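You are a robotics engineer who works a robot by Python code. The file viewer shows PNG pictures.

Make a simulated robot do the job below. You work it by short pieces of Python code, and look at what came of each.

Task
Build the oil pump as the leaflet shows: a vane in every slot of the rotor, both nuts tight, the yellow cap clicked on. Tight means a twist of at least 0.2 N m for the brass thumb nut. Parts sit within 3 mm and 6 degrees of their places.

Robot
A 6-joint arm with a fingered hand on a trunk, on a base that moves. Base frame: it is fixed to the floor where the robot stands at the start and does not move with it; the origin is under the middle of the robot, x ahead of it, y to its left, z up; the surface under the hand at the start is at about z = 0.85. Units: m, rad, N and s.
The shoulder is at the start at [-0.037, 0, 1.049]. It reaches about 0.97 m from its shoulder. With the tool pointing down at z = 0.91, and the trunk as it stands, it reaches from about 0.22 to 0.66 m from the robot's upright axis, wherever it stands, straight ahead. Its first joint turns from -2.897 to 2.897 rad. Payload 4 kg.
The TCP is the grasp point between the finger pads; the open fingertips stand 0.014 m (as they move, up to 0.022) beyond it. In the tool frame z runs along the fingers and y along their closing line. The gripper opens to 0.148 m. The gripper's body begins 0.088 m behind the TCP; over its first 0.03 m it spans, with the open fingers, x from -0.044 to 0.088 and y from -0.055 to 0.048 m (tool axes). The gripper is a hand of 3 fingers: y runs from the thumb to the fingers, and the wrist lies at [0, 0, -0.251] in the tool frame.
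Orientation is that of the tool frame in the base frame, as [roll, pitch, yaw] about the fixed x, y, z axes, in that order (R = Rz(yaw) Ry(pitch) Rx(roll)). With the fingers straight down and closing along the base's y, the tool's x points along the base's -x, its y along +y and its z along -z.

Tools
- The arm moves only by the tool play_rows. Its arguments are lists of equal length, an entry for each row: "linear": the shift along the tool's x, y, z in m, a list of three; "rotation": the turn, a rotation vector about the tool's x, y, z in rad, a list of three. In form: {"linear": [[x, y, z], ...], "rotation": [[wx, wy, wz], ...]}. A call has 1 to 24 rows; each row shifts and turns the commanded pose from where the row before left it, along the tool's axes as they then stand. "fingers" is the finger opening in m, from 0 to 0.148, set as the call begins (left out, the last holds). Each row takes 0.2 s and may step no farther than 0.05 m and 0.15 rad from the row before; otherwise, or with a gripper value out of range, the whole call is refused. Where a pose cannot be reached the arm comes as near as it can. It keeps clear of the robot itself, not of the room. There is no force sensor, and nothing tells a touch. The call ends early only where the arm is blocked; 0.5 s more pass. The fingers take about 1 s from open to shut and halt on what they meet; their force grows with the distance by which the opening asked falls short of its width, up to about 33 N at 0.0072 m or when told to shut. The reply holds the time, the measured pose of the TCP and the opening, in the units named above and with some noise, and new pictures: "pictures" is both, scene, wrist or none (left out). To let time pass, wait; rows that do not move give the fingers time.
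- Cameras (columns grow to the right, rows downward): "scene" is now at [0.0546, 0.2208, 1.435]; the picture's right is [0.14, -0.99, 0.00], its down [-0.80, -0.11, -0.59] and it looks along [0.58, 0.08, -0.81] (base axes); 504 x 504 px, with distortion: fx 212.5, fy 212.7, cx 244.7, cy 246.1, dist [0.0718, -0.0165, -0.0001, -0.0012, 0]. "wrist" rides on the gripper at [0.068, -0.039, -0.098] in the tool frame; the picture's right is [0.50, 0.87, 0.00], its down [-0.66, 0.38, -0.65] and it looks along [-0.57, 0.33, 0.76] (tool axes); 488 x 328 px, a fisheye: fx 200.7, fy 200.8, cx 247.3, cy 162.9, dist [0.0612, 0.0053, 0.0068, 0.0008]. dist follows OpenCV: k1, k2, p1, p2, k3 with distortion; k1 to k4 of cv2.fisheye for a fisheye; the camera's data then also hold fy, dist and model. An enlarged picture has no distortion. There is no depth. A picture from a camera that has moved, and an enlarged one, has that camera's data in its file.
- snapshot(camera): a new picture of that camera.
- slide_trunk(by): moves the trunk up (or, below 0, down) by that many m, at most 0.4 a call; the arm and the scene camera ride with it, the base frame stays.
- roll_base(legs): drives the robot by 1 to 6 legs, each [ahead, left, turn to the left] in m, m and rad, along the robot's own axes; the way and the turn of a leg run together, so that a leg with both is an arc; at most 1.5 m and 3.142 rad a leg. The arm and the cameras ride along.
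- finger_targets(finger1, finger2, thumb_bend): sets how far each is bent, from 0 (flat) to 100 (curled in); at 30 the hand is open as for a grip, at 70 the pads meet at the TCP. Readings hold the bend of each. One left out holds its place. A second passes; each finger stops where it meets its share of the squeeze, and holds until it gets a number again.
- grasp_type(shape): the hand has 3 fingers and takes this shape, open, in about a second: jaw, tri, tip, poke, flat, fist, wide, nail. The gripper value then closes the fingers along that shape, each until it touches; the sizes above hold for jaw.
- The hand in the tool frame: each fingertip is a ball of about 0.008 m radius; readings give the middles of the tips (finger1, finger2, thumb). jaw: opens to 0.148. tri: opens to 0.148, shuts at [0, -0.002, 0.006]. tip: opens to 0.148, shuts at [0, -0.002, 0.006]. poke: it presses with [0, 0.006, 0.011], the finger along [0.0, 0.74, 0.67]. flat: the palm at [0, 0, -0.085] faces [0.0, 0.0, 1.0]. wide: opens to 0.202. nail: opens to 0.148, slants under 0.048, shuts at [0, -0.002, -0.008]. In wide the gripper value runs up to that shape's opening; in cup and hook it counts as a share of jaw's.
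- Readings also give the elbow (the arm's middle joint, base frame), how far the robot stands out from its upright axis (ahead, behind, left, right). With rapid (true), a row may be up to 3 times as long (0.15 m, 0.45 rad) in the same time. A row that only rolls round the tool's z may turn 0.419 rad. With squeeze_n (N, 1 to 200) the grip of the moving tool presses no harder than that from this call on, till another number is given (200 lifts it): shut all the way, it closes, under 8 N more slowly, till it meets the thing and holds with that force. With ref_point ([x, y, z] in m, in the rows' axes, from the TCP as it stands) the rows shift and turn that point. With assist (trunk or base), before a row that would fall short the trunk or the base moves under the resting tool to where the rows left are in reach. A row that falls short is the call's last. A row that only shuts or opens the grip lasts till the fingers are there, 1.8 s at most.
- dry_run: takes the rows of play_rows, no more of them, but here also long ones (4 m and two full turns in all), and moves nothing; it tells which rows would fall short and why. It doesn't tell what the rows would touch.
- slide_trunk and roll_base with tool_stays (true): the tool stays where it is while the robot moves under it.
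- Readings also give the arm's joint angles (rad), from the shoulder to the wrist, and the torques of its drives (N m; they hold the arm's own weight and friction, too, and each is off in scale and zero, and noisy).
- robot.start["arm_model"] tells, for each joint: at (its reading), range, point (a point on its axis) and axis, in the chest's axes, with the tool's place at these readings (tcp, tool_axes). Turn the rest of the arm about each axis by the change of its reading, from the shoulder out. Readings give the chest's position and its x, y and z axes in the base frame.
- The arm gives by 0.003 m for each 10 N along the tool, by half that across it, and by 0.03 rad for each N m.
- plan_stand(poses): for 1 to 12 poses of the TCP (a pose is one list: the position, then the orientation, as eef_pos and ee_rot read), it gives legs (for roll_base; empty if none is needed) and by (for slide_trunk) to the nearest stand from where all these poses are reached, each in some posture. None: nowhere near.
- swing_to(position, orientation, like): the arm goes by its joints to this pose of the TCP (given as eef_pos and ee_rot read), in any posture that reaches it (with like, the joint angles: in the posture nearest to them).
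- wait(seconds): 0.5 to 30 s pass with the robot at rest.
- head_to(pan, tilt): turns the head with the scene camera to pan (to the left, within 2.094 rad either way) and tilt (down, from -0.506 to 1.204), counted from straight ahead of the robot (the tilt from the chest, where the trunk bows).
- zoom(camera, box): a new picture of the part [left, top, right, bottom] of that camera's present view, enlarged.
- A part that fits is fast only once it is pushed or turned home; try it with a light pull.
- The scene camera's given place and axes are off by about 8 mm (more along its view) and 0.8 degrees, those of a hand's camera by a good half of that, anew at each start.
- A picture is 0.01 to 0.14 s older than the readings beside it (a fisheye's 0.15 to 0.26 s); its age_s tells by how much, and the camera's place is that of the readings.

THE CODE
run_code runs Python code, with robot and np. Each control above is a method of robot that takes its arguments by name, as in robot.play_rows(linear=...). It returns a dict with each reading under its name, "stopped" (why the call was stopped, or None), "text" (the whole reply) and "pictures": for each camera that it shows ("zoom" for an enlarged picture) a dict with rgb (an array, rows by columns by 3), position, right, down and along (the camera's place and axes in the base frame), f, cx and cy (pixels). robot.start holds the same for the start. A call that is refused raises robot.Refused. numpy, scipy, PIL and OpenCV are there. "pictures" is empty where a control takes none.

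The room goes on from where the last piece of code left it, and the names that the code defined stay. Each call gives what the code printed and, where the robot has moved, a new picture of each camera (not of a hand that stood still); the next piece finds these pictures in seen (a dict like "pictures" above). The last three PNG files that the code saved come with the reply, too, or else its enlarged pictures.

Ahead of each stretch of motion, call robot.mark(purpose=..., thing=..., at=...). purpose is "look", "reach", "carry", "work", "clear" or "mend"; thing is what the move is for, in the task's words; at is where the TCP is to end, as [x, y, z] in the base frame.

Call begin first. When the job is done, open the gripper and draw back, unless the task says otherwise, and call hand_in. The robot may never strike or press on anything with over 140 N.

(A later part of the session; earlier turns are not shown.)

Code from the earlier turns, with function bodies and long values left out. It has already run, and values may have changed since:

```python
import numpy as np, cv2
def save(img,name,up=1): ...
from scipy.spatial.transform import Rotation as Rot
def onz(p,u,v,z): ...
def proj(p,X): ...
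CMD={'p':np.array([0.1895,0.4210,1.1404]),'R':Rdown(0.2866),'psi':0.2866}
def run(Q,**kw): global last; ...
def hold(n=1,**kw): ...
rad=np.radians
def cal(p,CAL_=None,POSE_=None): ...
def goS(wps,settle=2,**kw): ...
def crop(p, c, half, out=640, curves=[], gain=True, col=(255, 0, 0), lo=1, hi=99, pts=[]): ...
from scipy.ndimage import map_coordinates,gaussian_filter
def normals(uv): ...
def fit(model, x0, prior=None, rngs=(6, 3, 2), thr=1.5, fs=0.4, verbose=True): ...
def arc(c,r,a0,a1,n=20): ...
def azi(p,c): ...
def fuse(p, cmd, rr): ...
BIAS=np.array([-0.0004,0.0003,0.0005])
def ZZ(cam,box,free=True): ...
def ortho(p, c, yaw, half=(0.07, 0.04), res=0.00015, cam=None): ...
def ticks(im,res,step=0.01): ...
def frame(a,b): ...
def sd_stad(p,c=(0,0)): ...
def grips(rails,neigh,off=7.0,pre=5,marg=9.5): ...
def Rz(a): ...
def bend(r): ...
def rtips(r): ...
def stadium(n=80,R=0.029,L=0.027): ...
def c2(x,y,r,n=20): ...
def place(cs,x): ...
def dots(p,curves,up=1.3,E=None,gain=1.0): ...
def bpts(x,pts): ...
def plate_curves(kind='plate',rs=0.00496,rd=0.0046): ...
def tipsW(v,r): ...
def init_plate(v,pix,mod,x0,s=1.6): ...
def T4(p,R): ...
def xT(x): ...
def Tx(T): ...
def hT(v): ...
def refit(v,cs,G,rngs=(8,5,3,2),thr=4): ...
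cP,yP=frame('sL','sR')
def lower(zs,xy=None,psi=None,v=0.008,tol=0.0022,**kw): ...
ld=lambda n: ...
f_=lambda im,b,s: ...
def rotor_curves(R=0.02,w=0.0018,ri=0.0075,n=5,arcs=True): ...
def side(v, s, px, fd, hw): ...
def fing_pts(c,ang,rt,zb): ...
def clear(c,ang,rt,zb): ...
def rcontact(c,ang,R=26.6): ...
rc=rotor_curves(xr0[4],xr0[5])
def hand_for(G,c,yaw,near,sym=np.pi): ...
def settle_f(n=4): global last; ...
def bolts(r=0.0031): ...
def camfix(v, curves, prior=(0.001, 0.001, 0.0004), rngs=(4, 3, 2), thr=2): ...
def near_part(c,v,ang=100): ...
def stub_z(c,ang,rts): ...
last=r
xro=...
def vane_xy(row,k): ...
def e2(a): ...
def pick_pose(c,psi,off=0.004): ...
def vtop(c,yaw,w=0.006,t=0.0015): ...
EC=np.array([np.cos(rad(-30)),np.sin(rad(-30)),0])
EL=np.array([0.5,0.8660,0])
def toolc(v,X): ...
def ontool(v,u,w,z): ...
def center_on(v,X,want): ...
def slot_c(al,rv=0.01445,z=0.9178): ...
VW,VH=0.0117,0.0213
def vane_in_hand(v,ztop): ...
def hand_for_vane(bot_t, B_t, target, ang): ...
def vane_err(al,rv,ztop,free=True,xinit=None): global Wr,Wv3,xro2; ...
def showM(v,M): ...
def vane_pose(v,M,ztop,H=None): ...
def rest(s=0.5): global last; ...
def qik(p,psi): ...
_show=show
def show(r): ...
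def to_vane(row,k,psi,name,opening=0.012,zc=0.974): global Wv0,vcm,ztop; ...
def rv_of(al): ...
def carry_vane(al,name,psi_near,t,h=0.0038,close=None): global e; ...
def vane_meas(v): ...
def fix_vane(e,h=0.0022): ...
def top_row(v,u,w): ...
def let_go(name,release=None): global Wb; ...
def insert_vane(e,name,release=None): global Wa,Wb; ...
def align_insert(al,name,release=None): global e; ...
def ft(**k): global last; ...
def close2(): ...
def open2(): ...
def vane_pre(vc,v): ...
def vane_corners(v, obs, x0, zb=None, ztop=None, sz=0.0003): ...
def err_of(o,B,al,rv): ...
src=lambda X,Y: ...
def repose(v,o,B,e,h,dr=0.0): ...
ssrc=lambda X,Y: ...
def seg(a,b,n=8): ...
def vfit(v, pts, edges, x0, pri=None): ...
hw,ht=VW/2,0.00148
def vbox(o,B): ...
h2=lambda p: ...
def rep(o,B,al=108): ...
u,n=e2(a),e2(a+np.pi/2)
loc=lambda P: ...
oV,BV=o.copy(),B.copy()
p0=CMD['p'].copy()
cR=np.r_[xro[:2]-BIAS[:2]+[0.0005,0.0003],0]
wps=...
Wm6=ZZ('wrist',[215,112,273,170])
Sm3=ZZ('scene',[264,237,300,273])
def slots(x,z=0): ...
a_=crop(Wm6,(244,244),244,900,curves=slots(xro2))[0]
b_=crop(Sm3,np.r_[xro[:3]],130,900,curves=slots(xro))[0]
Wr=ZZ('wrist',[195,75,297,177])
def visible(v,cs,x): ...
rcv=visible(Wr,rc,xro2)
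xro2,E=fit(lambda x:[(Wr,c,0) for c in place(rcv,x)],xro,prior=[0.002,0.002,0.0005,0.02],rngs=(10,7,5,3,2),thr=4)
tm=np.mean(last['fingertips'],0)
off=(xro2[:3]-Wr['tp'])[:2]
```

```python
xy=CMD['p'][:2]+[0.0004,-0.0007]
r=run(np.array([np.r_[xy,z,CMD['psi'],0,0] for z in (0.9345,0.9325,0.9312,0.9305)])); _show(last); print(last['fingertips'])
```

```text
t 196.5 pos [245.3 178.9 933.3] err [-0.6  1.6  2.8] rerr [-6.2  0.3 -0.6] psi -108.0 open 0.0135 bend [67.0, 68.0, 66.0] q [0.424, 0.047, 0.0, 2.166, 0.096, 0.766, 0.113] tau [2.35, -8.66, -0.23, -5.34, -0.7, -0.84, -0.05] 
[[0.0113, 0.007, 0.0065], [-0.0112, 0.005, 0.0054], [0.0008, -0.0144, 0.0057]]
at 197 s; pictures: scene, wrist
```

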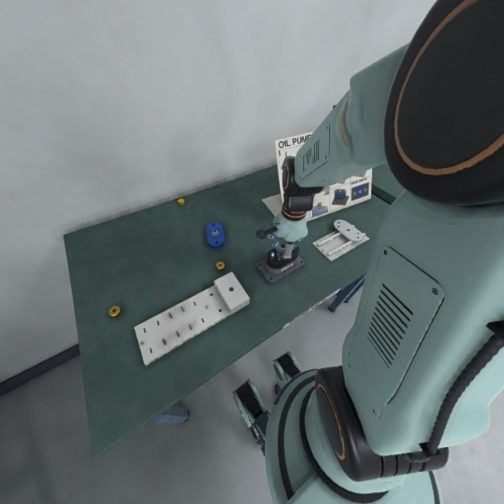

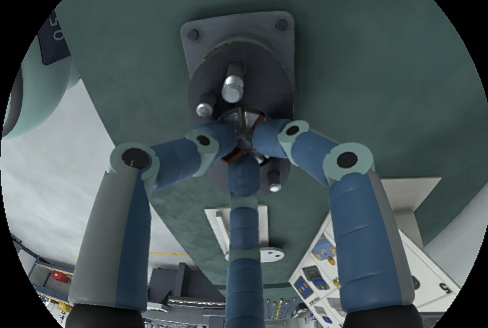

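```python
robot.mark(purpose='mend',thing='vane 5 (turn the rotor so that it drops in)',at=[CMD['p'][0],CMD['p'][1],0.933])
r=goS([(np.r_[CMD['p'][:2],0.9310],rad(-72))],w=0.10,v=0.02,vstart=0.008,vend=0.008,acc=0.008,settle=0)
rest(0.5); _show(last); print(last['fingertips'])
Wr=ZZ('wrist',[195,75,297,177],False)
x_=xro2.copy(); x_[3]+=rad(36)
rcv=visible(Wr,rc,x_); print(len(rcv))
x3,E=fit(lambda x:[(Wr,c,0) for c in place(rcv,x)],x_,prior=[0.002,0.002,0.0005,0.1],rngs=(10,7,5,3,2),thr=4); print(np.degrees(x3[3]-yP))
save(crop(Wr,(244,244),244,900,curves=place(rcv,x3))[0],'m6.png')
```

```text
t 199.2 pos [245.1 175.6 932.2] err [-0.8 -1.7  1.2] rerr [-1.1  3.4 -2. ] psi -72.0 open 0.0122 bend [68.0, 68.0, 67.0] q [0.431, 0.052, 0.0, 2.161, 0.106, 0.77, -0.529] tau [0.9, -10.82, -0.23, -5.59, 0.07, -0.1, 0.01] 
[[0.0096, 0.0057, 0.0053], [-0.0113, 0.0055, 0.0049], [-0.0001, -0.0134, 0.005]]
2
n 4 inl 0.75 med 0.08 x [ 246.67  177.93  918.33 2486.31] sd [0.26 0.16 0.5  9.37]
35.59599980188883
at 199 s; pictures: scene, wrist, m6.png
```

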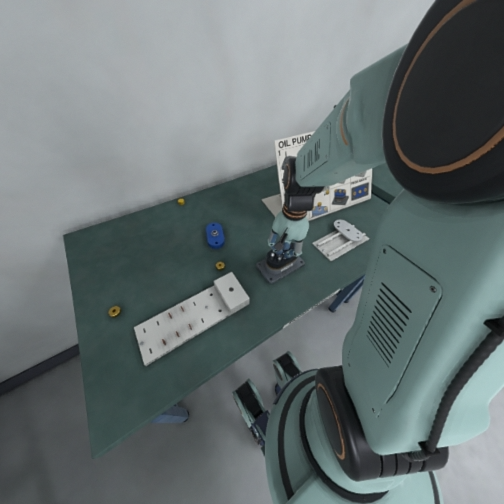

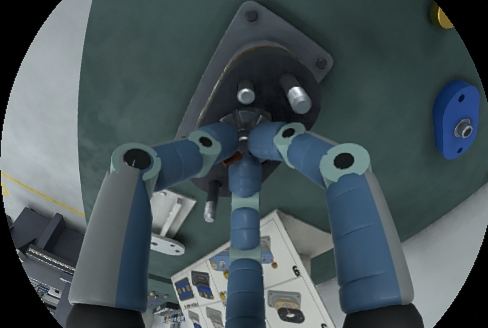

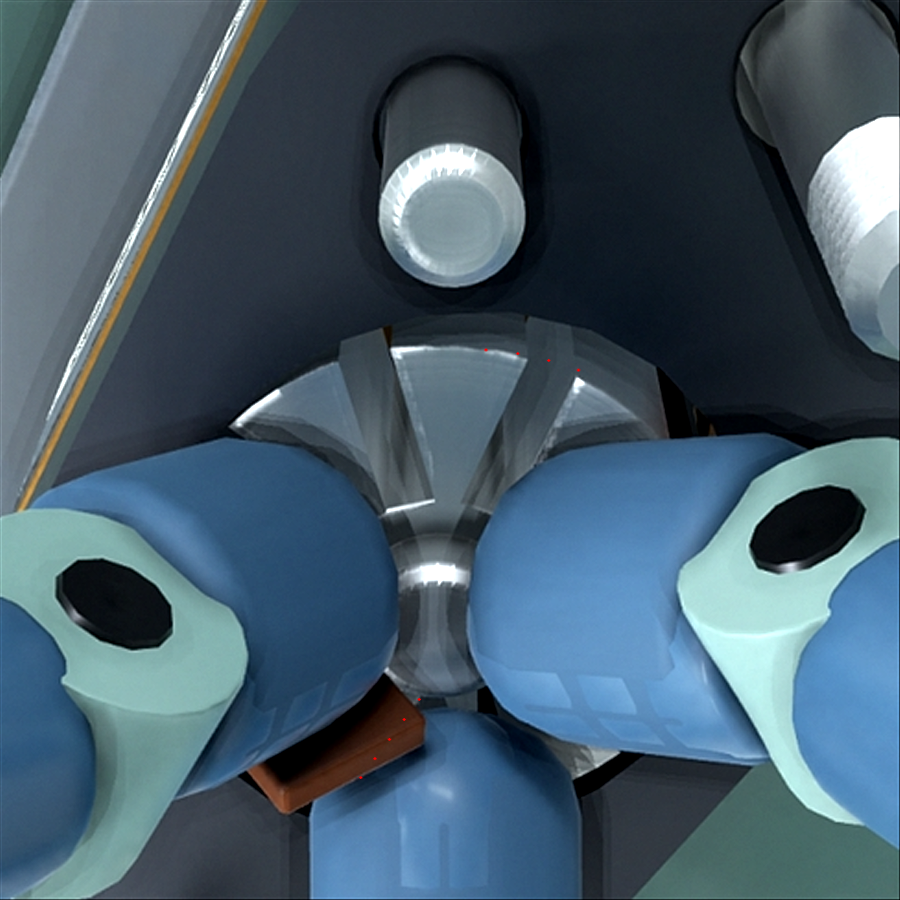

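```python
x_=xro2.copy(); x_[3]=yP+rad(7.5); x_[:2]=[0.2462,0.178]
def vis_pts(v,cs,x):
    out=[]
    for c,cw in zip(cs,place(cs,x)):
        uv=proj(cal(v),cw).round().astype(int); px=gaussian_filter(v['rgb'].astype(float),(3,3,0))[np.clip(uv[:,1],0,487),np.clip(uv[:,0],0,487)]
        ok=((px[:,2]-px[:,0])<32)&((px[:,0]-px[:,2])<5)
        if ok.sum()>=2: out.append(c[ok])
    return out
rcv=vis_pts(Wr,rc,x_); print(len(rcv))
x3,E=fit(lambda x:[(Wr,c,0) for c in place(rcv,x)],x_,prior=[0.002,0.002,0.0005,0.1],rngs=(10,7,5,3,2),thr=4); print(np.degrees(x3[3]-yP))
Wm7=ZZ('wrist',[215,125,267,177],False); Sm4=ZZ('scene',[264,237,300,273])
a_=np.clip(Wm7['rgb']*1.8,0,255).astype(np.uint8); a_=cv2.resize(a_,(976,976),interpolation=cv2.INTER_CUBIC)
save(crop(Wr,(244,244),244,700,curves=place(rcv,x3))[0],'m6.png'); save(a_,'m7.png'); save(crop(Sm4,np.r_[xro[:3]],150,900)[0],'m8.png')
```

```text
13
n 14 inl 0.57 med 0.44 x [ 245.55  178.4   918.54 2000.23] sd [0.08 0.08 0.2  2.97]
7.745752397476614
at 199 s; pictures: m6.png, m7.png, m8.png
```

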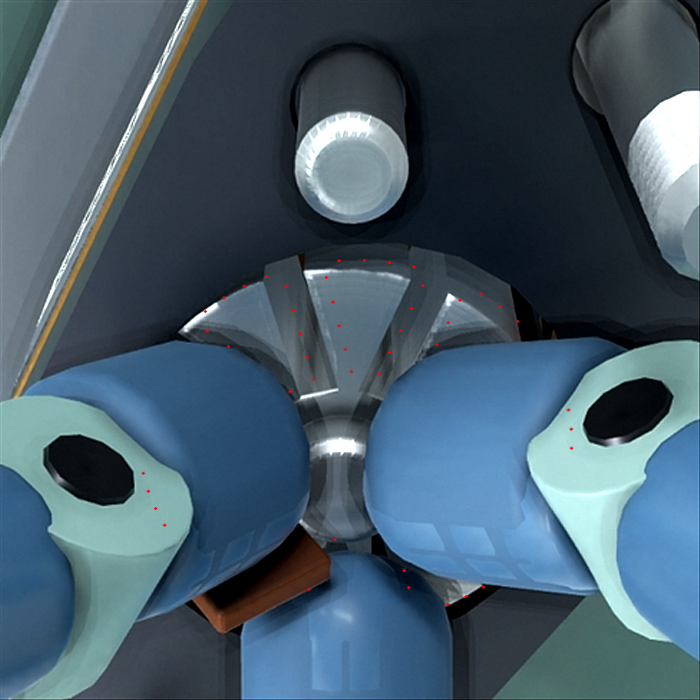

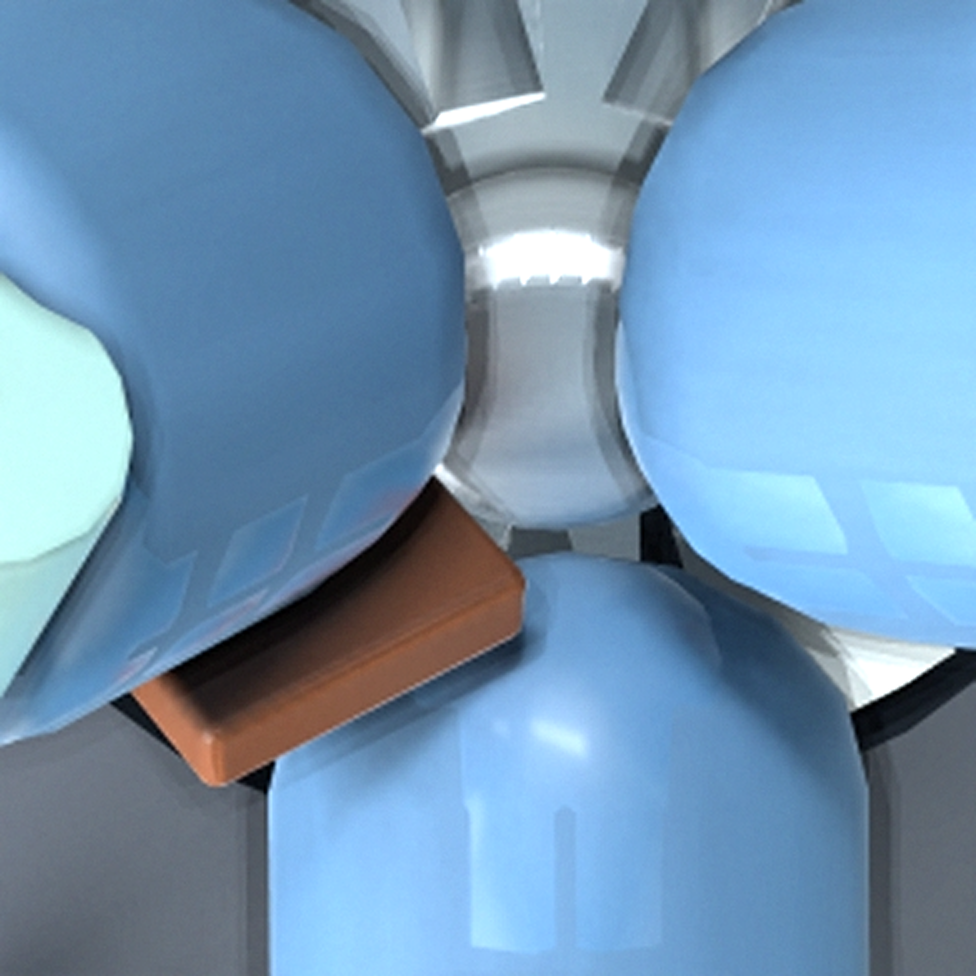

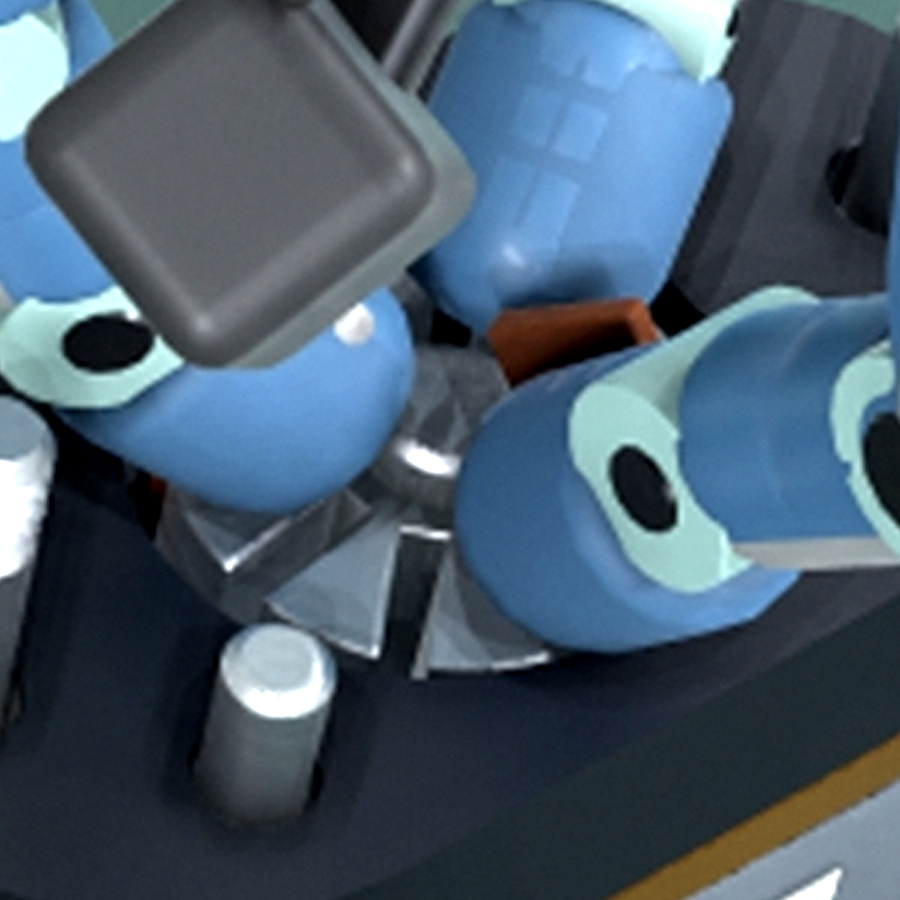

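```python
c=cal(Wr)
for q in [(306,270),(413,272),(449,295),(180,333),(338,389),(363,391)]:
    P=onz(c,q[0]*488/700,q[1]*488/700,0.9184)-x3[:3]; print(q,np.round(np.hypot(P[0],P[1])*1e3,1),np.round((np.degrees(np.arctan2(P[1],P[0])-yP)+180)%360-180,1))
xro2=x3.copy(); xro2[3]=yP+rad(11)
a=xro2[3]+rad(108); u,n=e2(a),e2(a+np.pi/2)
B0=np.stack([EC,EL,[0,0,1]],1); v=Wm7
Bi=Rot.from_rotvec(-0.5*u).as_matrix()@Rz(rad(11))@BV; oi=xro2[:3]+0.006*u+0.006*n+[0,0,0.014]
x0=np.r_[B0.T@v['tR'].T@(oi-v['tp']),Rot.from_matrix(B0.T@v['tR'].T@Bi).as_rotvec()]
x,o,B=vfit(Wm7,[((hw,-ht,0),h2((526,583))),((hw,ht,0),h2((524,633))),((-hw,-ht,0),h2((210,737))),((-hw,ht,0),h2((217,790)))],
  [((hw,-ht,0),(hw,-ht,VH),h2((437,476))),((-hw,ht,0),(-hw,ht,VH),h2((134,695))),((-hw,-ht,0),(-hw,-ht,VH),h2((160,678)))],x0)
rep(o,B)
for t in last['fingertips']:
    P=v['tp']+v['tR']@np.array(t); print('tip in vane',(B.T@(P-o)*1e3).round(1),'slot frame',(np.array([(P-xro2[:3])@u,(P-xro2[:3])@n,(P-xro2[:3])[2]])*1e3).round(1))
save(np.hstack([crop(Wm7,(244,280),200,800,curves=vbox(o,B))[0],crop(Sm4,np.r_[xro[:3]],150,800,curves=vbox(o,B))[0]]),'m8.png')
```

```text
(306, 270) 19.9 43.0
(413, 272) 19.9 16.4
(449, 295) 18.9 5.4
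(180, 333) 20.5 79.9
(338, 389) 7.9 42.5
(363, 391) 7.5 25.6
x [  -4.    -5.5   -0.5  641.3 -308.  1494.8] res [-0.2 -1.7 -0.4  1.  -0.2  0.4 -1.2  1.8  0.1 -0.8 -1. ]
bn [14.4  1.1 -6.4] bf [24.   2.4  0.2] tn [ 2.1  4.8 10.6] tf [11.7  6.1 17.3] normal [ 0.01  0.98 -0.2 ]
tip in vane [16.5 -8.8 -2.2] slot frame [-8.  -4.5  8.2]
tip in vane [ 6.1  9.3 -0. ] slot frame [ 2.  13.9  8.6]
tip in vane [-1.1 -8.9  9.9] slot frame [13.4 -4.9  8.5]
at 199 s; pictures: m8.png
```

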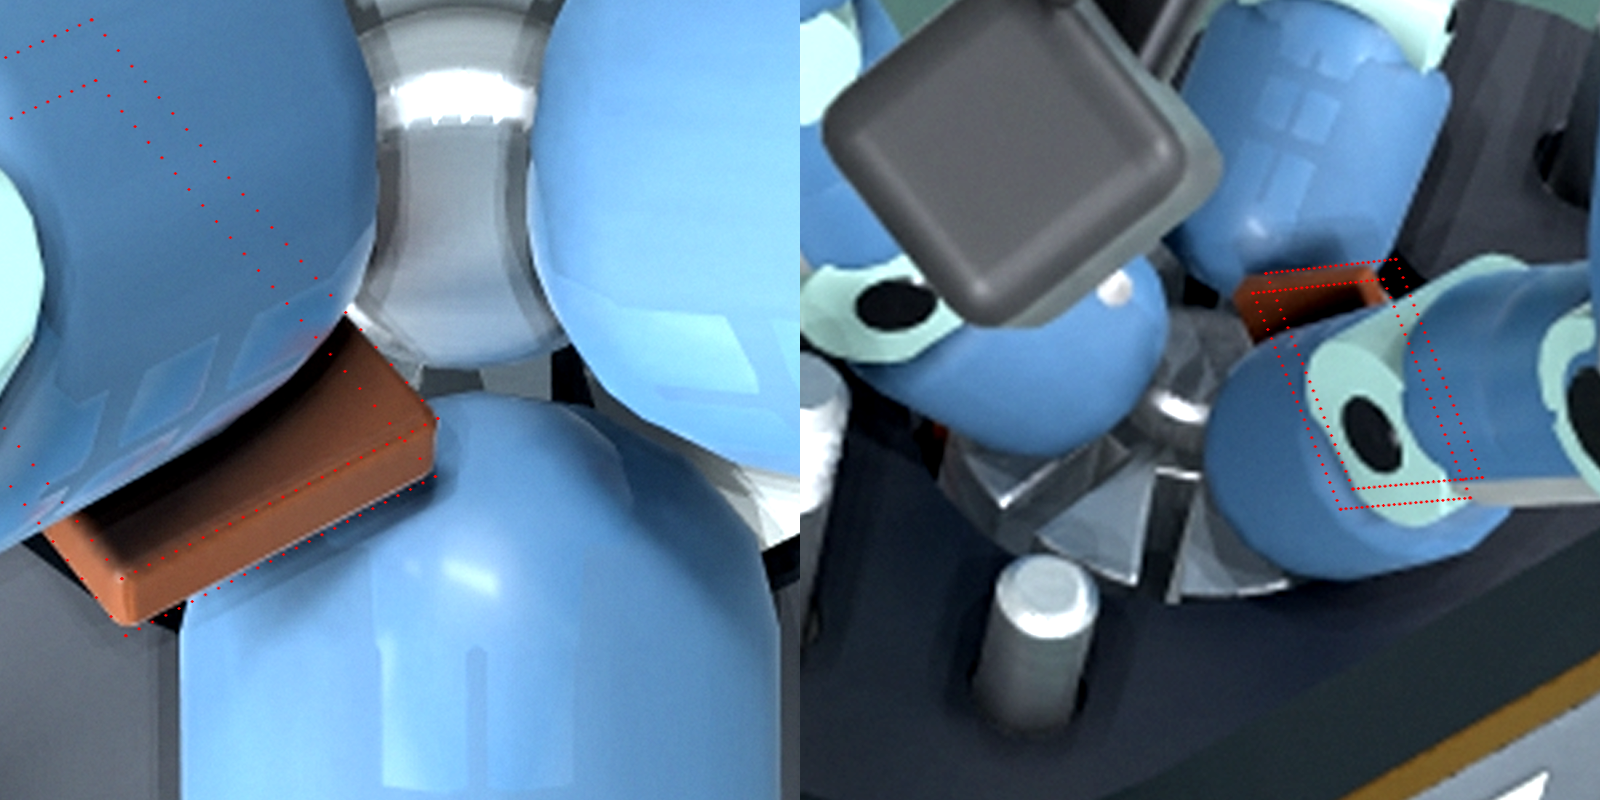

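```python
r=goS([(np.r_[CMD['p'][:2]+[0,0.0012],0.9312],rad(-44))],w=0.08,v=0.02,vstart=0.008,vend=0.008,acc=0.008,settle=0)
rest(0.5); _show(last); print(last['fingertips'])
Wr=ZZ('wrist',[195,75,297,177],False); Sm4=ZZ('scene',[264,237,300,273])
save(np.hstack([crop(Wr,(244,244),244,900)[0],crop(Sm4,np.r_[xro[:3]],150,900)[0]]),'m6.png')
```

```text
t 201.9 pos [247.7 178.3 932.2] err [ 1.8 -0.2  1. ] rerr [4.6 2.5 0.3] psi -44.0 open 0.0129 bend [68.0, 67.0, 66.0] q [0.431, 0.054, 0.0, 2.155, 0.112, 0.773, -1.021] tau [-0.37, -8.61, -0.17, -3.91, 0.35, 0.4, -0.16] 
[[0.0101, 0.0075, 0.0052], [-0.0118, 0.0075, 0.0058], [0.0004, -0.015, 0.0063]]
at 203 s; pictures: scene, wrist, m6.png
```

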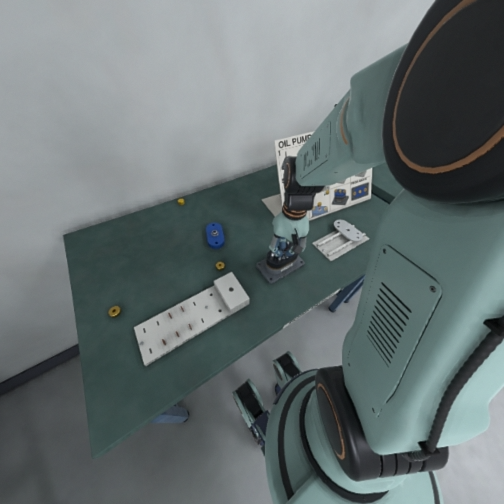

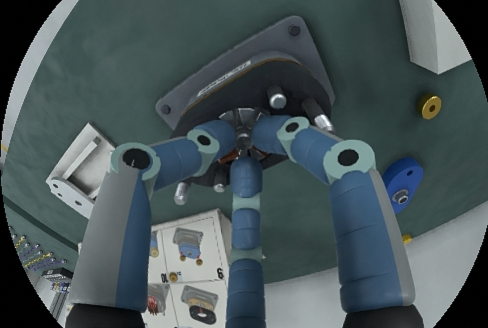

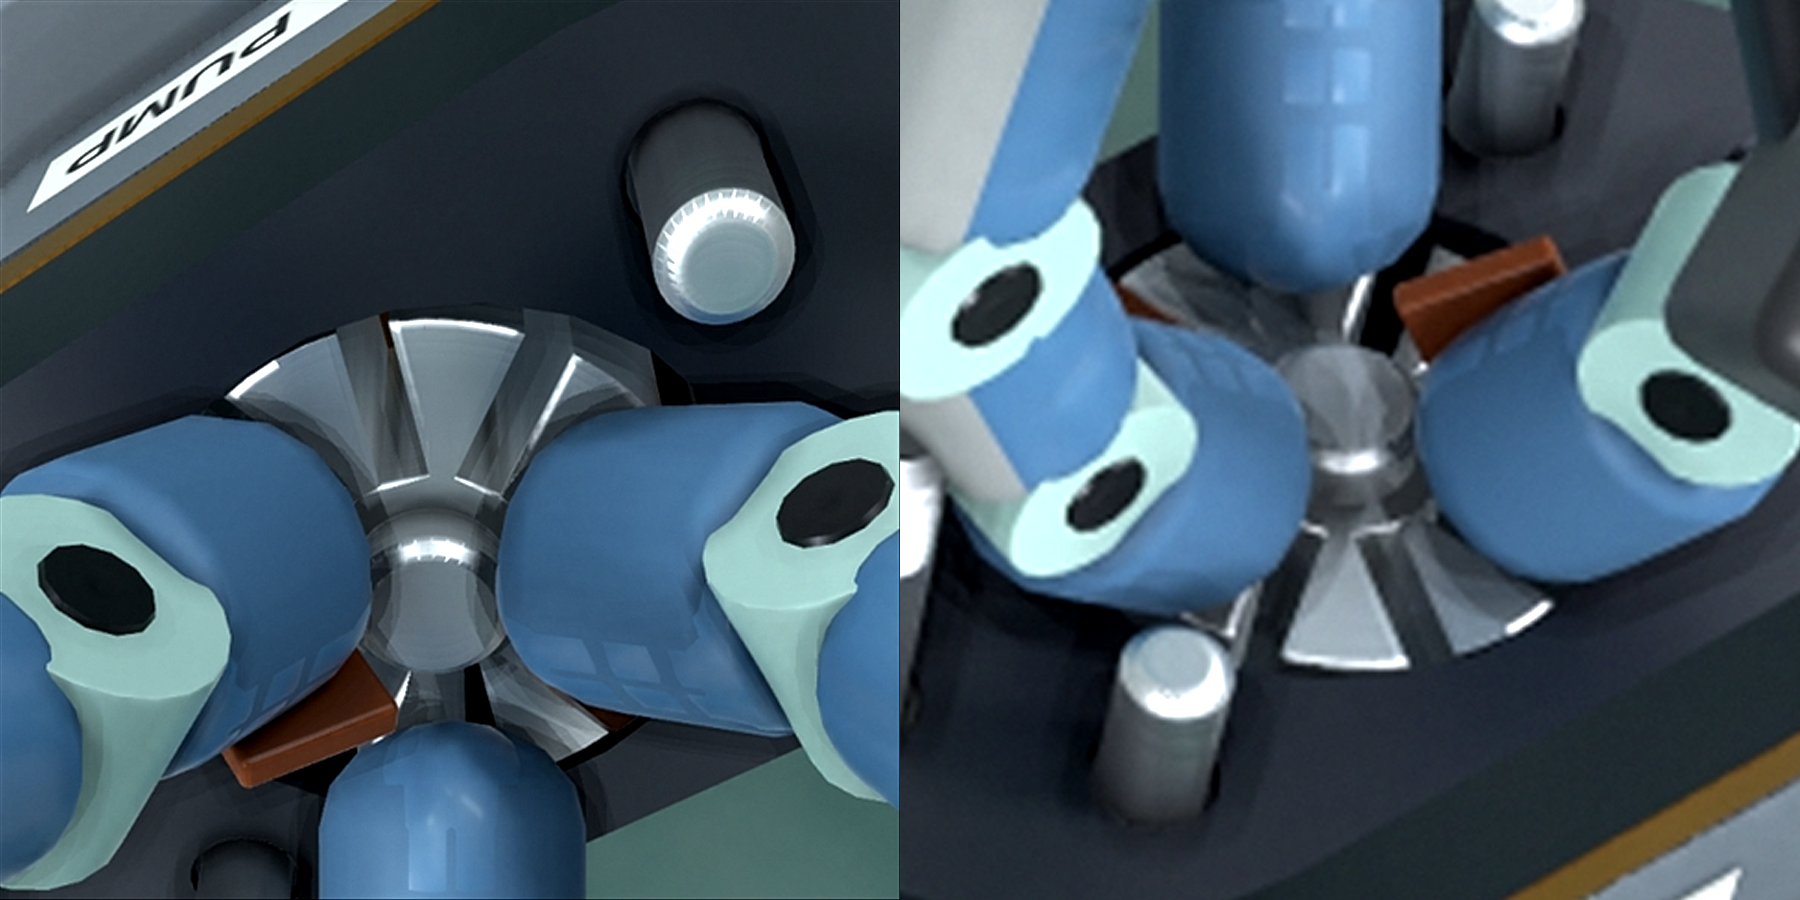

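```python
def rotor_yaw(v,guess,sh=True):
    best=None
    for d in (-4,-2,0,2,4):
        x_=np.r_[0.2457,0.1784,0.9184,yP+rad(guess+d)]
        rcv=vis_pts(v,rc,x_)
        x,E=fit(lambda x:[(v,c,0) for c in place(rcv,x)],x_,prior=[0.002,0.002,0.0005,0.1],rngs=(10,7,5,3,2),thr=3,verbose=False)
        sc=sum(ok.sum() for _,_,ok in E)
        if best is None or sc>best[0]: best=(sc,x,rcv)
    print(best[0],(best[1][:3]*1e3).round(1),np.degrees(best[1][3]-yP).round(2)); return best[1],best[2]
c=cal(Wr)
for q in [(390,321),(519,326),(574,358),(280,364),(428,475),(456,477),(369,492),(503,495)]:
    P=onz(c,q[0]*488/900,q[1]*488/900,0.9184); P=P-x3[:3]; print(q,np.round(np.hypot(P[0],P[1])*1e3,1),np.round((np.degrees(np.arctan2(P[1],P[0])-yP)+180)%360-180,1))
x4,rcv=rotor_yaw(Wr,39)
save(crop(Wr,(244,244),244,900,curves=place(rcv,x4))[0],'m6.png')
```

```text
(390, 321) 20.6 64.1
(519, 326) 21.2 40.7
(574, 358) 20.6 28.7
(280, 364) 19.8 87.0
(428, 475) 9.0 55.8
(456, 477) 9.1 43.3
(369, 492) 8.5 84.9
(503, 495) 9.3 20.6
43 [245.7 179.  917.9] 35.45
at 203 s; pictures: m6.png
```

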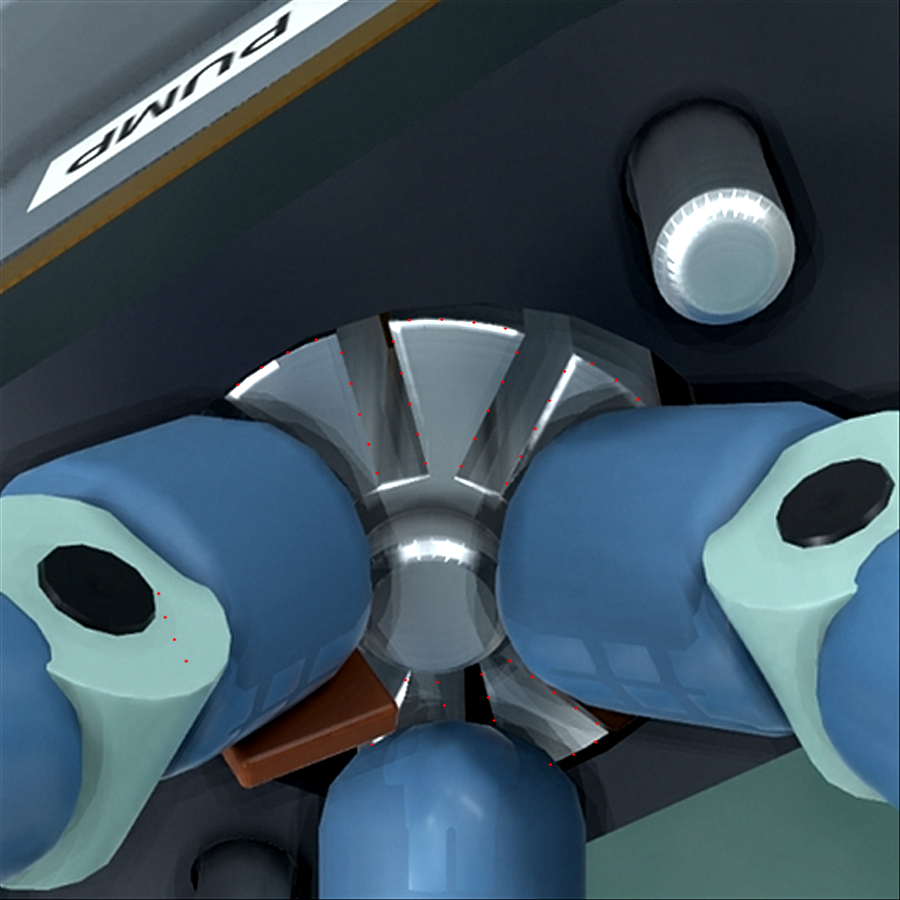

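```python
r=goS([(np.r_[CMD['p'][:2]+[-0.0005,0],0.9314],rad(-7.5))],w=0.09,v=0.02,vstart=0.008,vend=0.006,acc=0.008,settle=0)
rest(0.5); _show(last); print(last['fingertips'])
Wr=ZZ('wrist',[195,75,297,177],False); Sm4=ZZ('scene',[264,237,300,273])
x4,rcv=rotor_yaw(Wr,70)
save(np.hstack([crop(Wr,(244,244),244,900,curves=place(rcv,x4))[0],crop(Sm4,np.r_[xro[:3]],150,900)[0]]),'m6.png')
```

```text
t 205.7 pos [245.1 177.5 932.2] err [-0.3 -1.   0.8] rerr [ 2.   2.8 -1.7] psi -7.5 open 0.0132 bend [67.0, 67.0, 66.0] q [0.429, 0.052, 0.0, 2.159, 0.108, 0.773, -1.655] tau [0.54, -8.82, -0.25, -4.41, 0.38, -0.34, -0.01] 
[[0.0114, 0.0066, 0.0063], [-0.0118, 0.0075, 0.0058], [0.0001, -0.0145, 0.0053]]
22 [245.  178.1 918.3] 72.64
at 207 s; pictures: scene, wrist, m6.png
```

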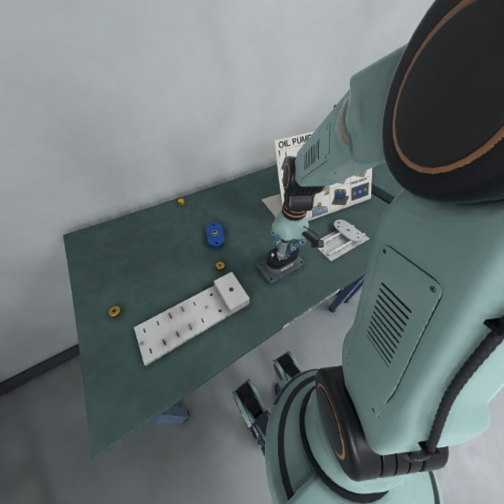

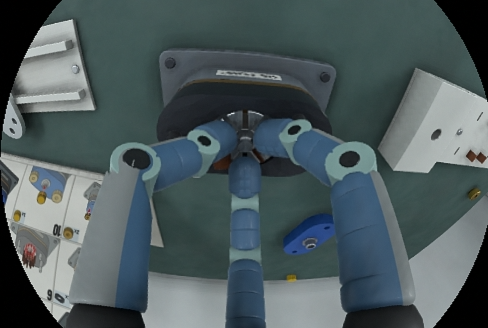

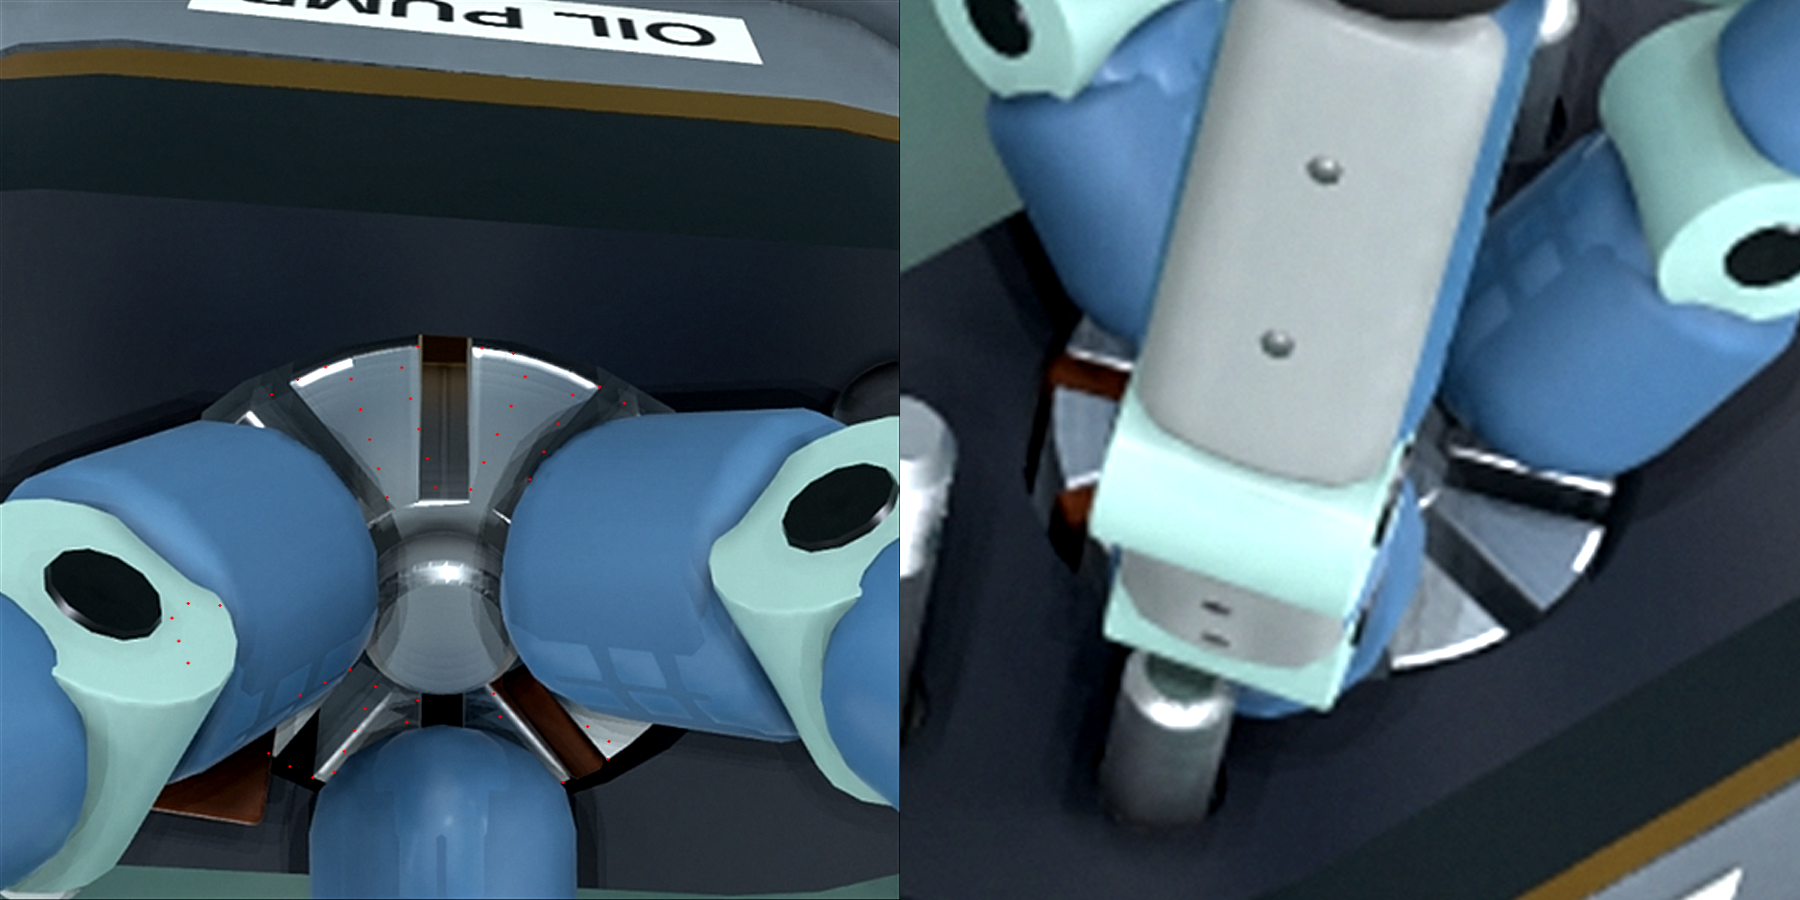

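```python
x4,rcv=rotor_yaw(Wr,60); xro2=x4.copy()
Wm7=ZZ('wrist',[200,130,252,182],False)
a_=np.clip(Wm7['rgb']*2.6,0,255).astype(np.uint8); a_=cv2.resize(a_,(976,976),interpolation=cv2.INTER_CUBIC); save(a_,'m7.png')
Sm5=ZZ('scene',[262,227,312,277]); save(crop(Sm5,(252,252),252,1000)[0],'m8.png')
```

```text
47 [245.  178.2 918.1] 58.65
at 207 s; pictures: m7.png, m8.png
```

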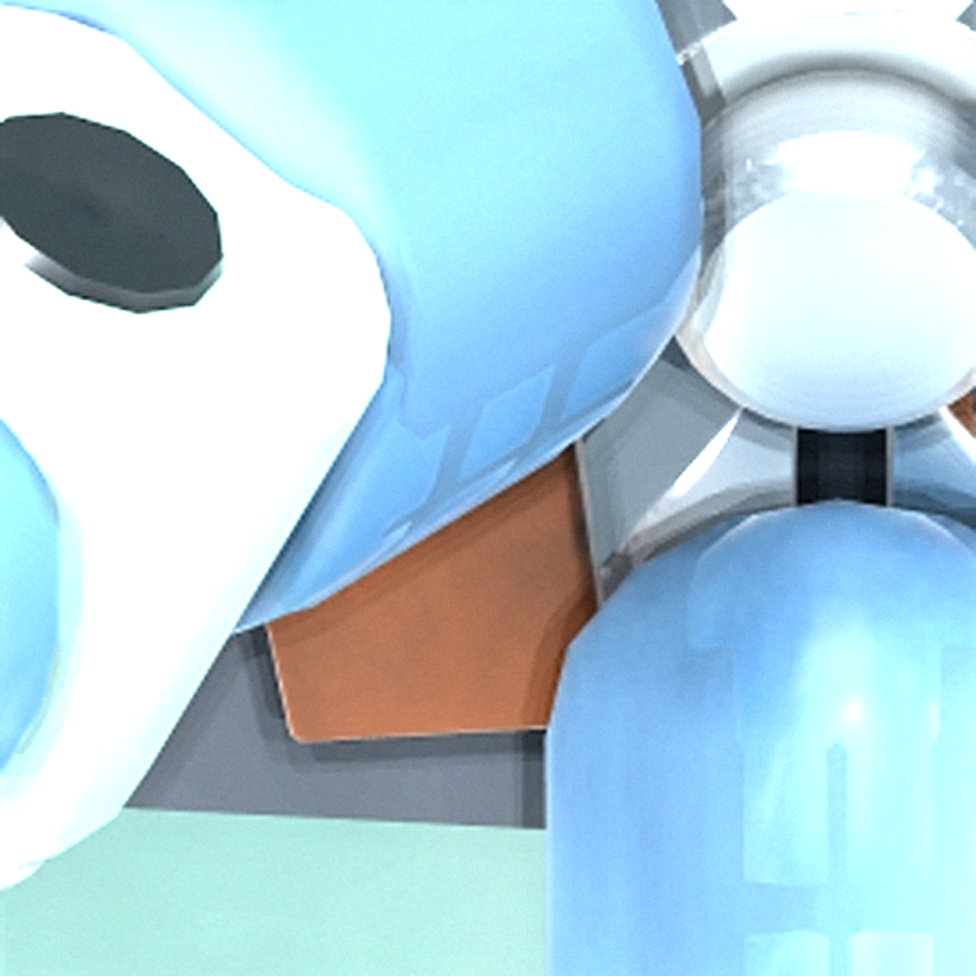

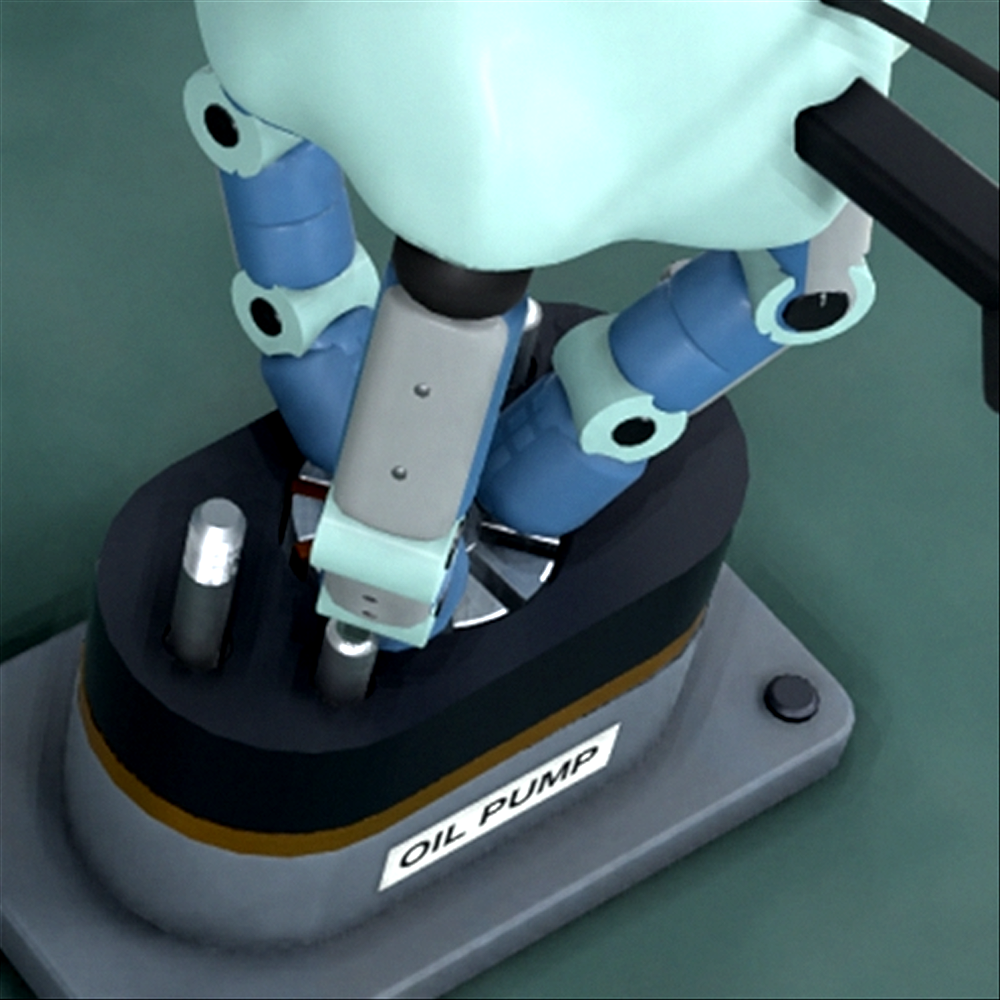

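```python
c=cal(Wm7); U_,N_=e2(yP),e2(yP+np.pi/2)
pl=lambda P:(np.array([(P-xro2[:3])@U_,(P-xro2[:3])@N_,(P-xro2[:3])[2]])*1e3).round(1)
for q in [(294,743),(548,728),(268,625),(578,445),(597,600)]:
    print(q,pl(onz(c,q[0]/2,q[1]/2,xro2[2]+0.00296)))
for t in last['fingertips']: print('tip',pl(Wm7['tp']+Wm7['tR']@np.array(t)))
Wm8=ZZ('wrist',[170,60,330,220],False)
```

```text
(294, 743) [-18.4 -23.    3. ]
(548, 728) [ -9.  -21.4   3. ]
(268, 625) [-19.2 -17.3   3. ]
(578, 445) [-8.5 -8.1  3. ]
(597, 600) [ -7.5 -15.1   3. ]
tip [10.1  7.4  7.8]
tip [  1.4 -14.1   8.3]
tip [-13.8   5.8   8.8]
at 207 s; pictures: 478_zoom.png
```

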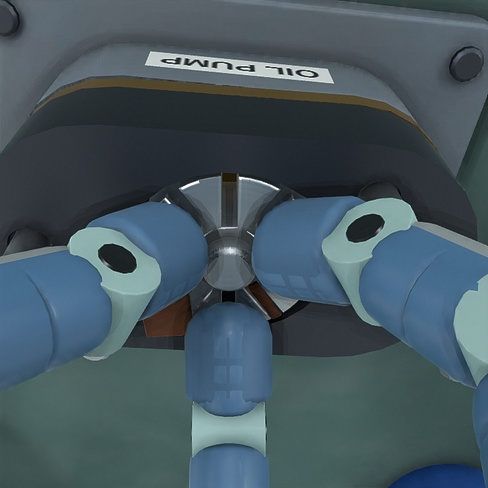

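```python
xro[3]=xro2[3]
robot.mark(purpose='mend',thing='vane 5 (lying flat on the ring)',at=[CMD['p'][0],CMD['p'][1],0.985])
r=goS([(np.r_[CMD['p'][:2],0.985],CMD['psi'])],vstart=0.004,acc=0.012,settle=0)
last=robot.grasp_type(shape='nail'); print(last['fingertips'],last['opening'],last['bend'])
r=hold(5,fingers=0.03); rest(0.5); print(last['fingertips'],last['opening'],last['bend'])
Wn1=ZZ('wrist',[147,40,347,240]); Sn1=ZZ('scene',[247,207,327,287])
```

```text
[[0.0689, 0.0404, 0.0061], [-0.0699, 0.0404, 0.0076], [-0.0003, -0.0798, 0.0067]] 0.1403 [31.0, 31.0, 32.0]
[[0.0197, 0.0108, -0.0077], [-0.0202, 0.0108, -0.0086], [-0.0002, -0.0229, -0.0076]] 0.0299 [67.0, 67.0, 56.0]
at 213 s; pictures: scene, wrist, 483_zoom.png, 484_zoom.png
```

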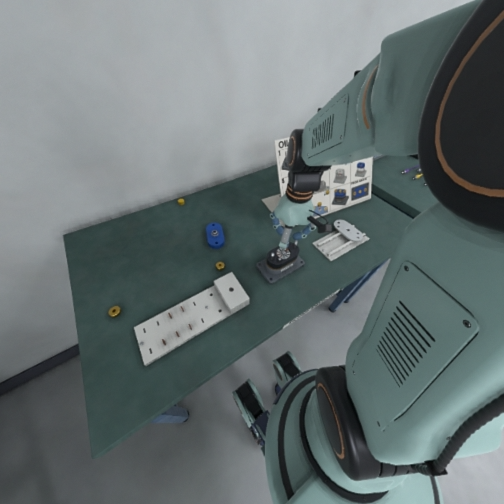

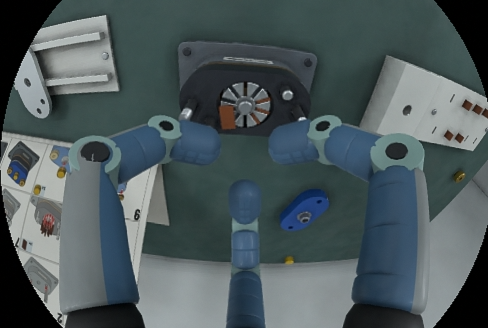

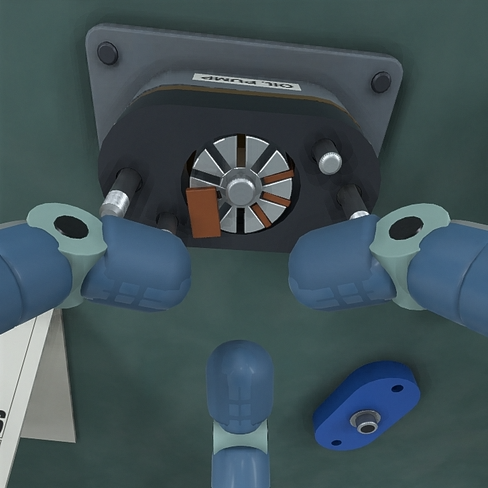

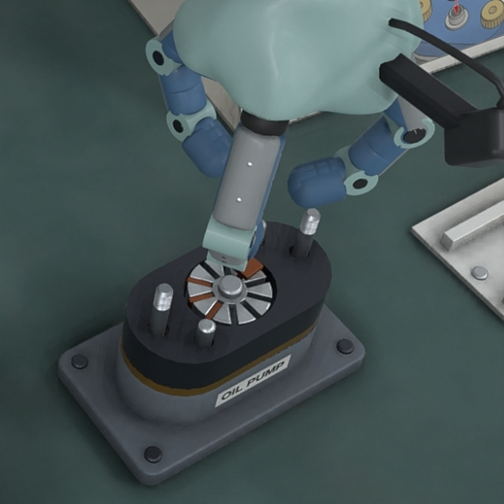

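```python
Wn2=ZZ('wrist',[165,105,235,175]); Sn2=ZZ('scene',[285,220,321,256]); Wn3=ZZ('wrist',[208,86,268,146])
save(np.hstack([crop(Wn2,(244,244),244,900)[0],crop(Sn2,(252,252),252,900)[0]]),'n2.png')
save(crop(Wn3,(244,244),244,976)[0],'n3.png')
print(robot.start.keys()); print(robot.start['text'][:3000])
```

```text
dict_keys(['stopped', 'text', 'clock', 'eef_pos', 'ee_rot', 'opening', 'shape', 'bend', 'fingertips', 'joint angles', 'joint torques', 'elbow', 'trunk travel left (down, up)', 'robot x, y, heading', 'stands out', 'chest position', 'chest axes', 'head pan, tilt', 'pictures', 'arm_model'])
clock: 0.0
eef_pos: [0.3316, 0.1005, 1.1406]
ee_rot: [3.141, 0.0, -3.14]
opening: 0.148
shape: jaw
bend: [30.0, 30.0, 30.0]
fingertips: [[0.0709, 0.0405, 0.0059], [-0.0702, 0.0409, 0.006], [-0.0003, -0.0824, 0.0064]]
joint angles: [-0.325, -0.18, 0.0, 1.778, -0.058, 1.372, -1.239]
joint torques: [-0.18, -8.48, -0.17, -7.51, 0.07, 0.04, 0.02]
elbow: [0.0005, -0.0098, 1.4221]
trunk travel left (down, up): [-0.2, 0.117]
robot x, y, heading: [-0.0036, -0.0004, 0.005]
stands out: [0.413, 0.309, 0.336, 0.26]
chest position: [-0.0661, -0.0002, 1.0544]
chest axes: [[0.9839, 0.0, -0.1789], [0.0, 1.0, 0.0], [0.1789, 0.0, 0.9839]]
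head pan, tilt: [0.136, 0.944]
at 213 s; pictures: n2.png, n3.png
```

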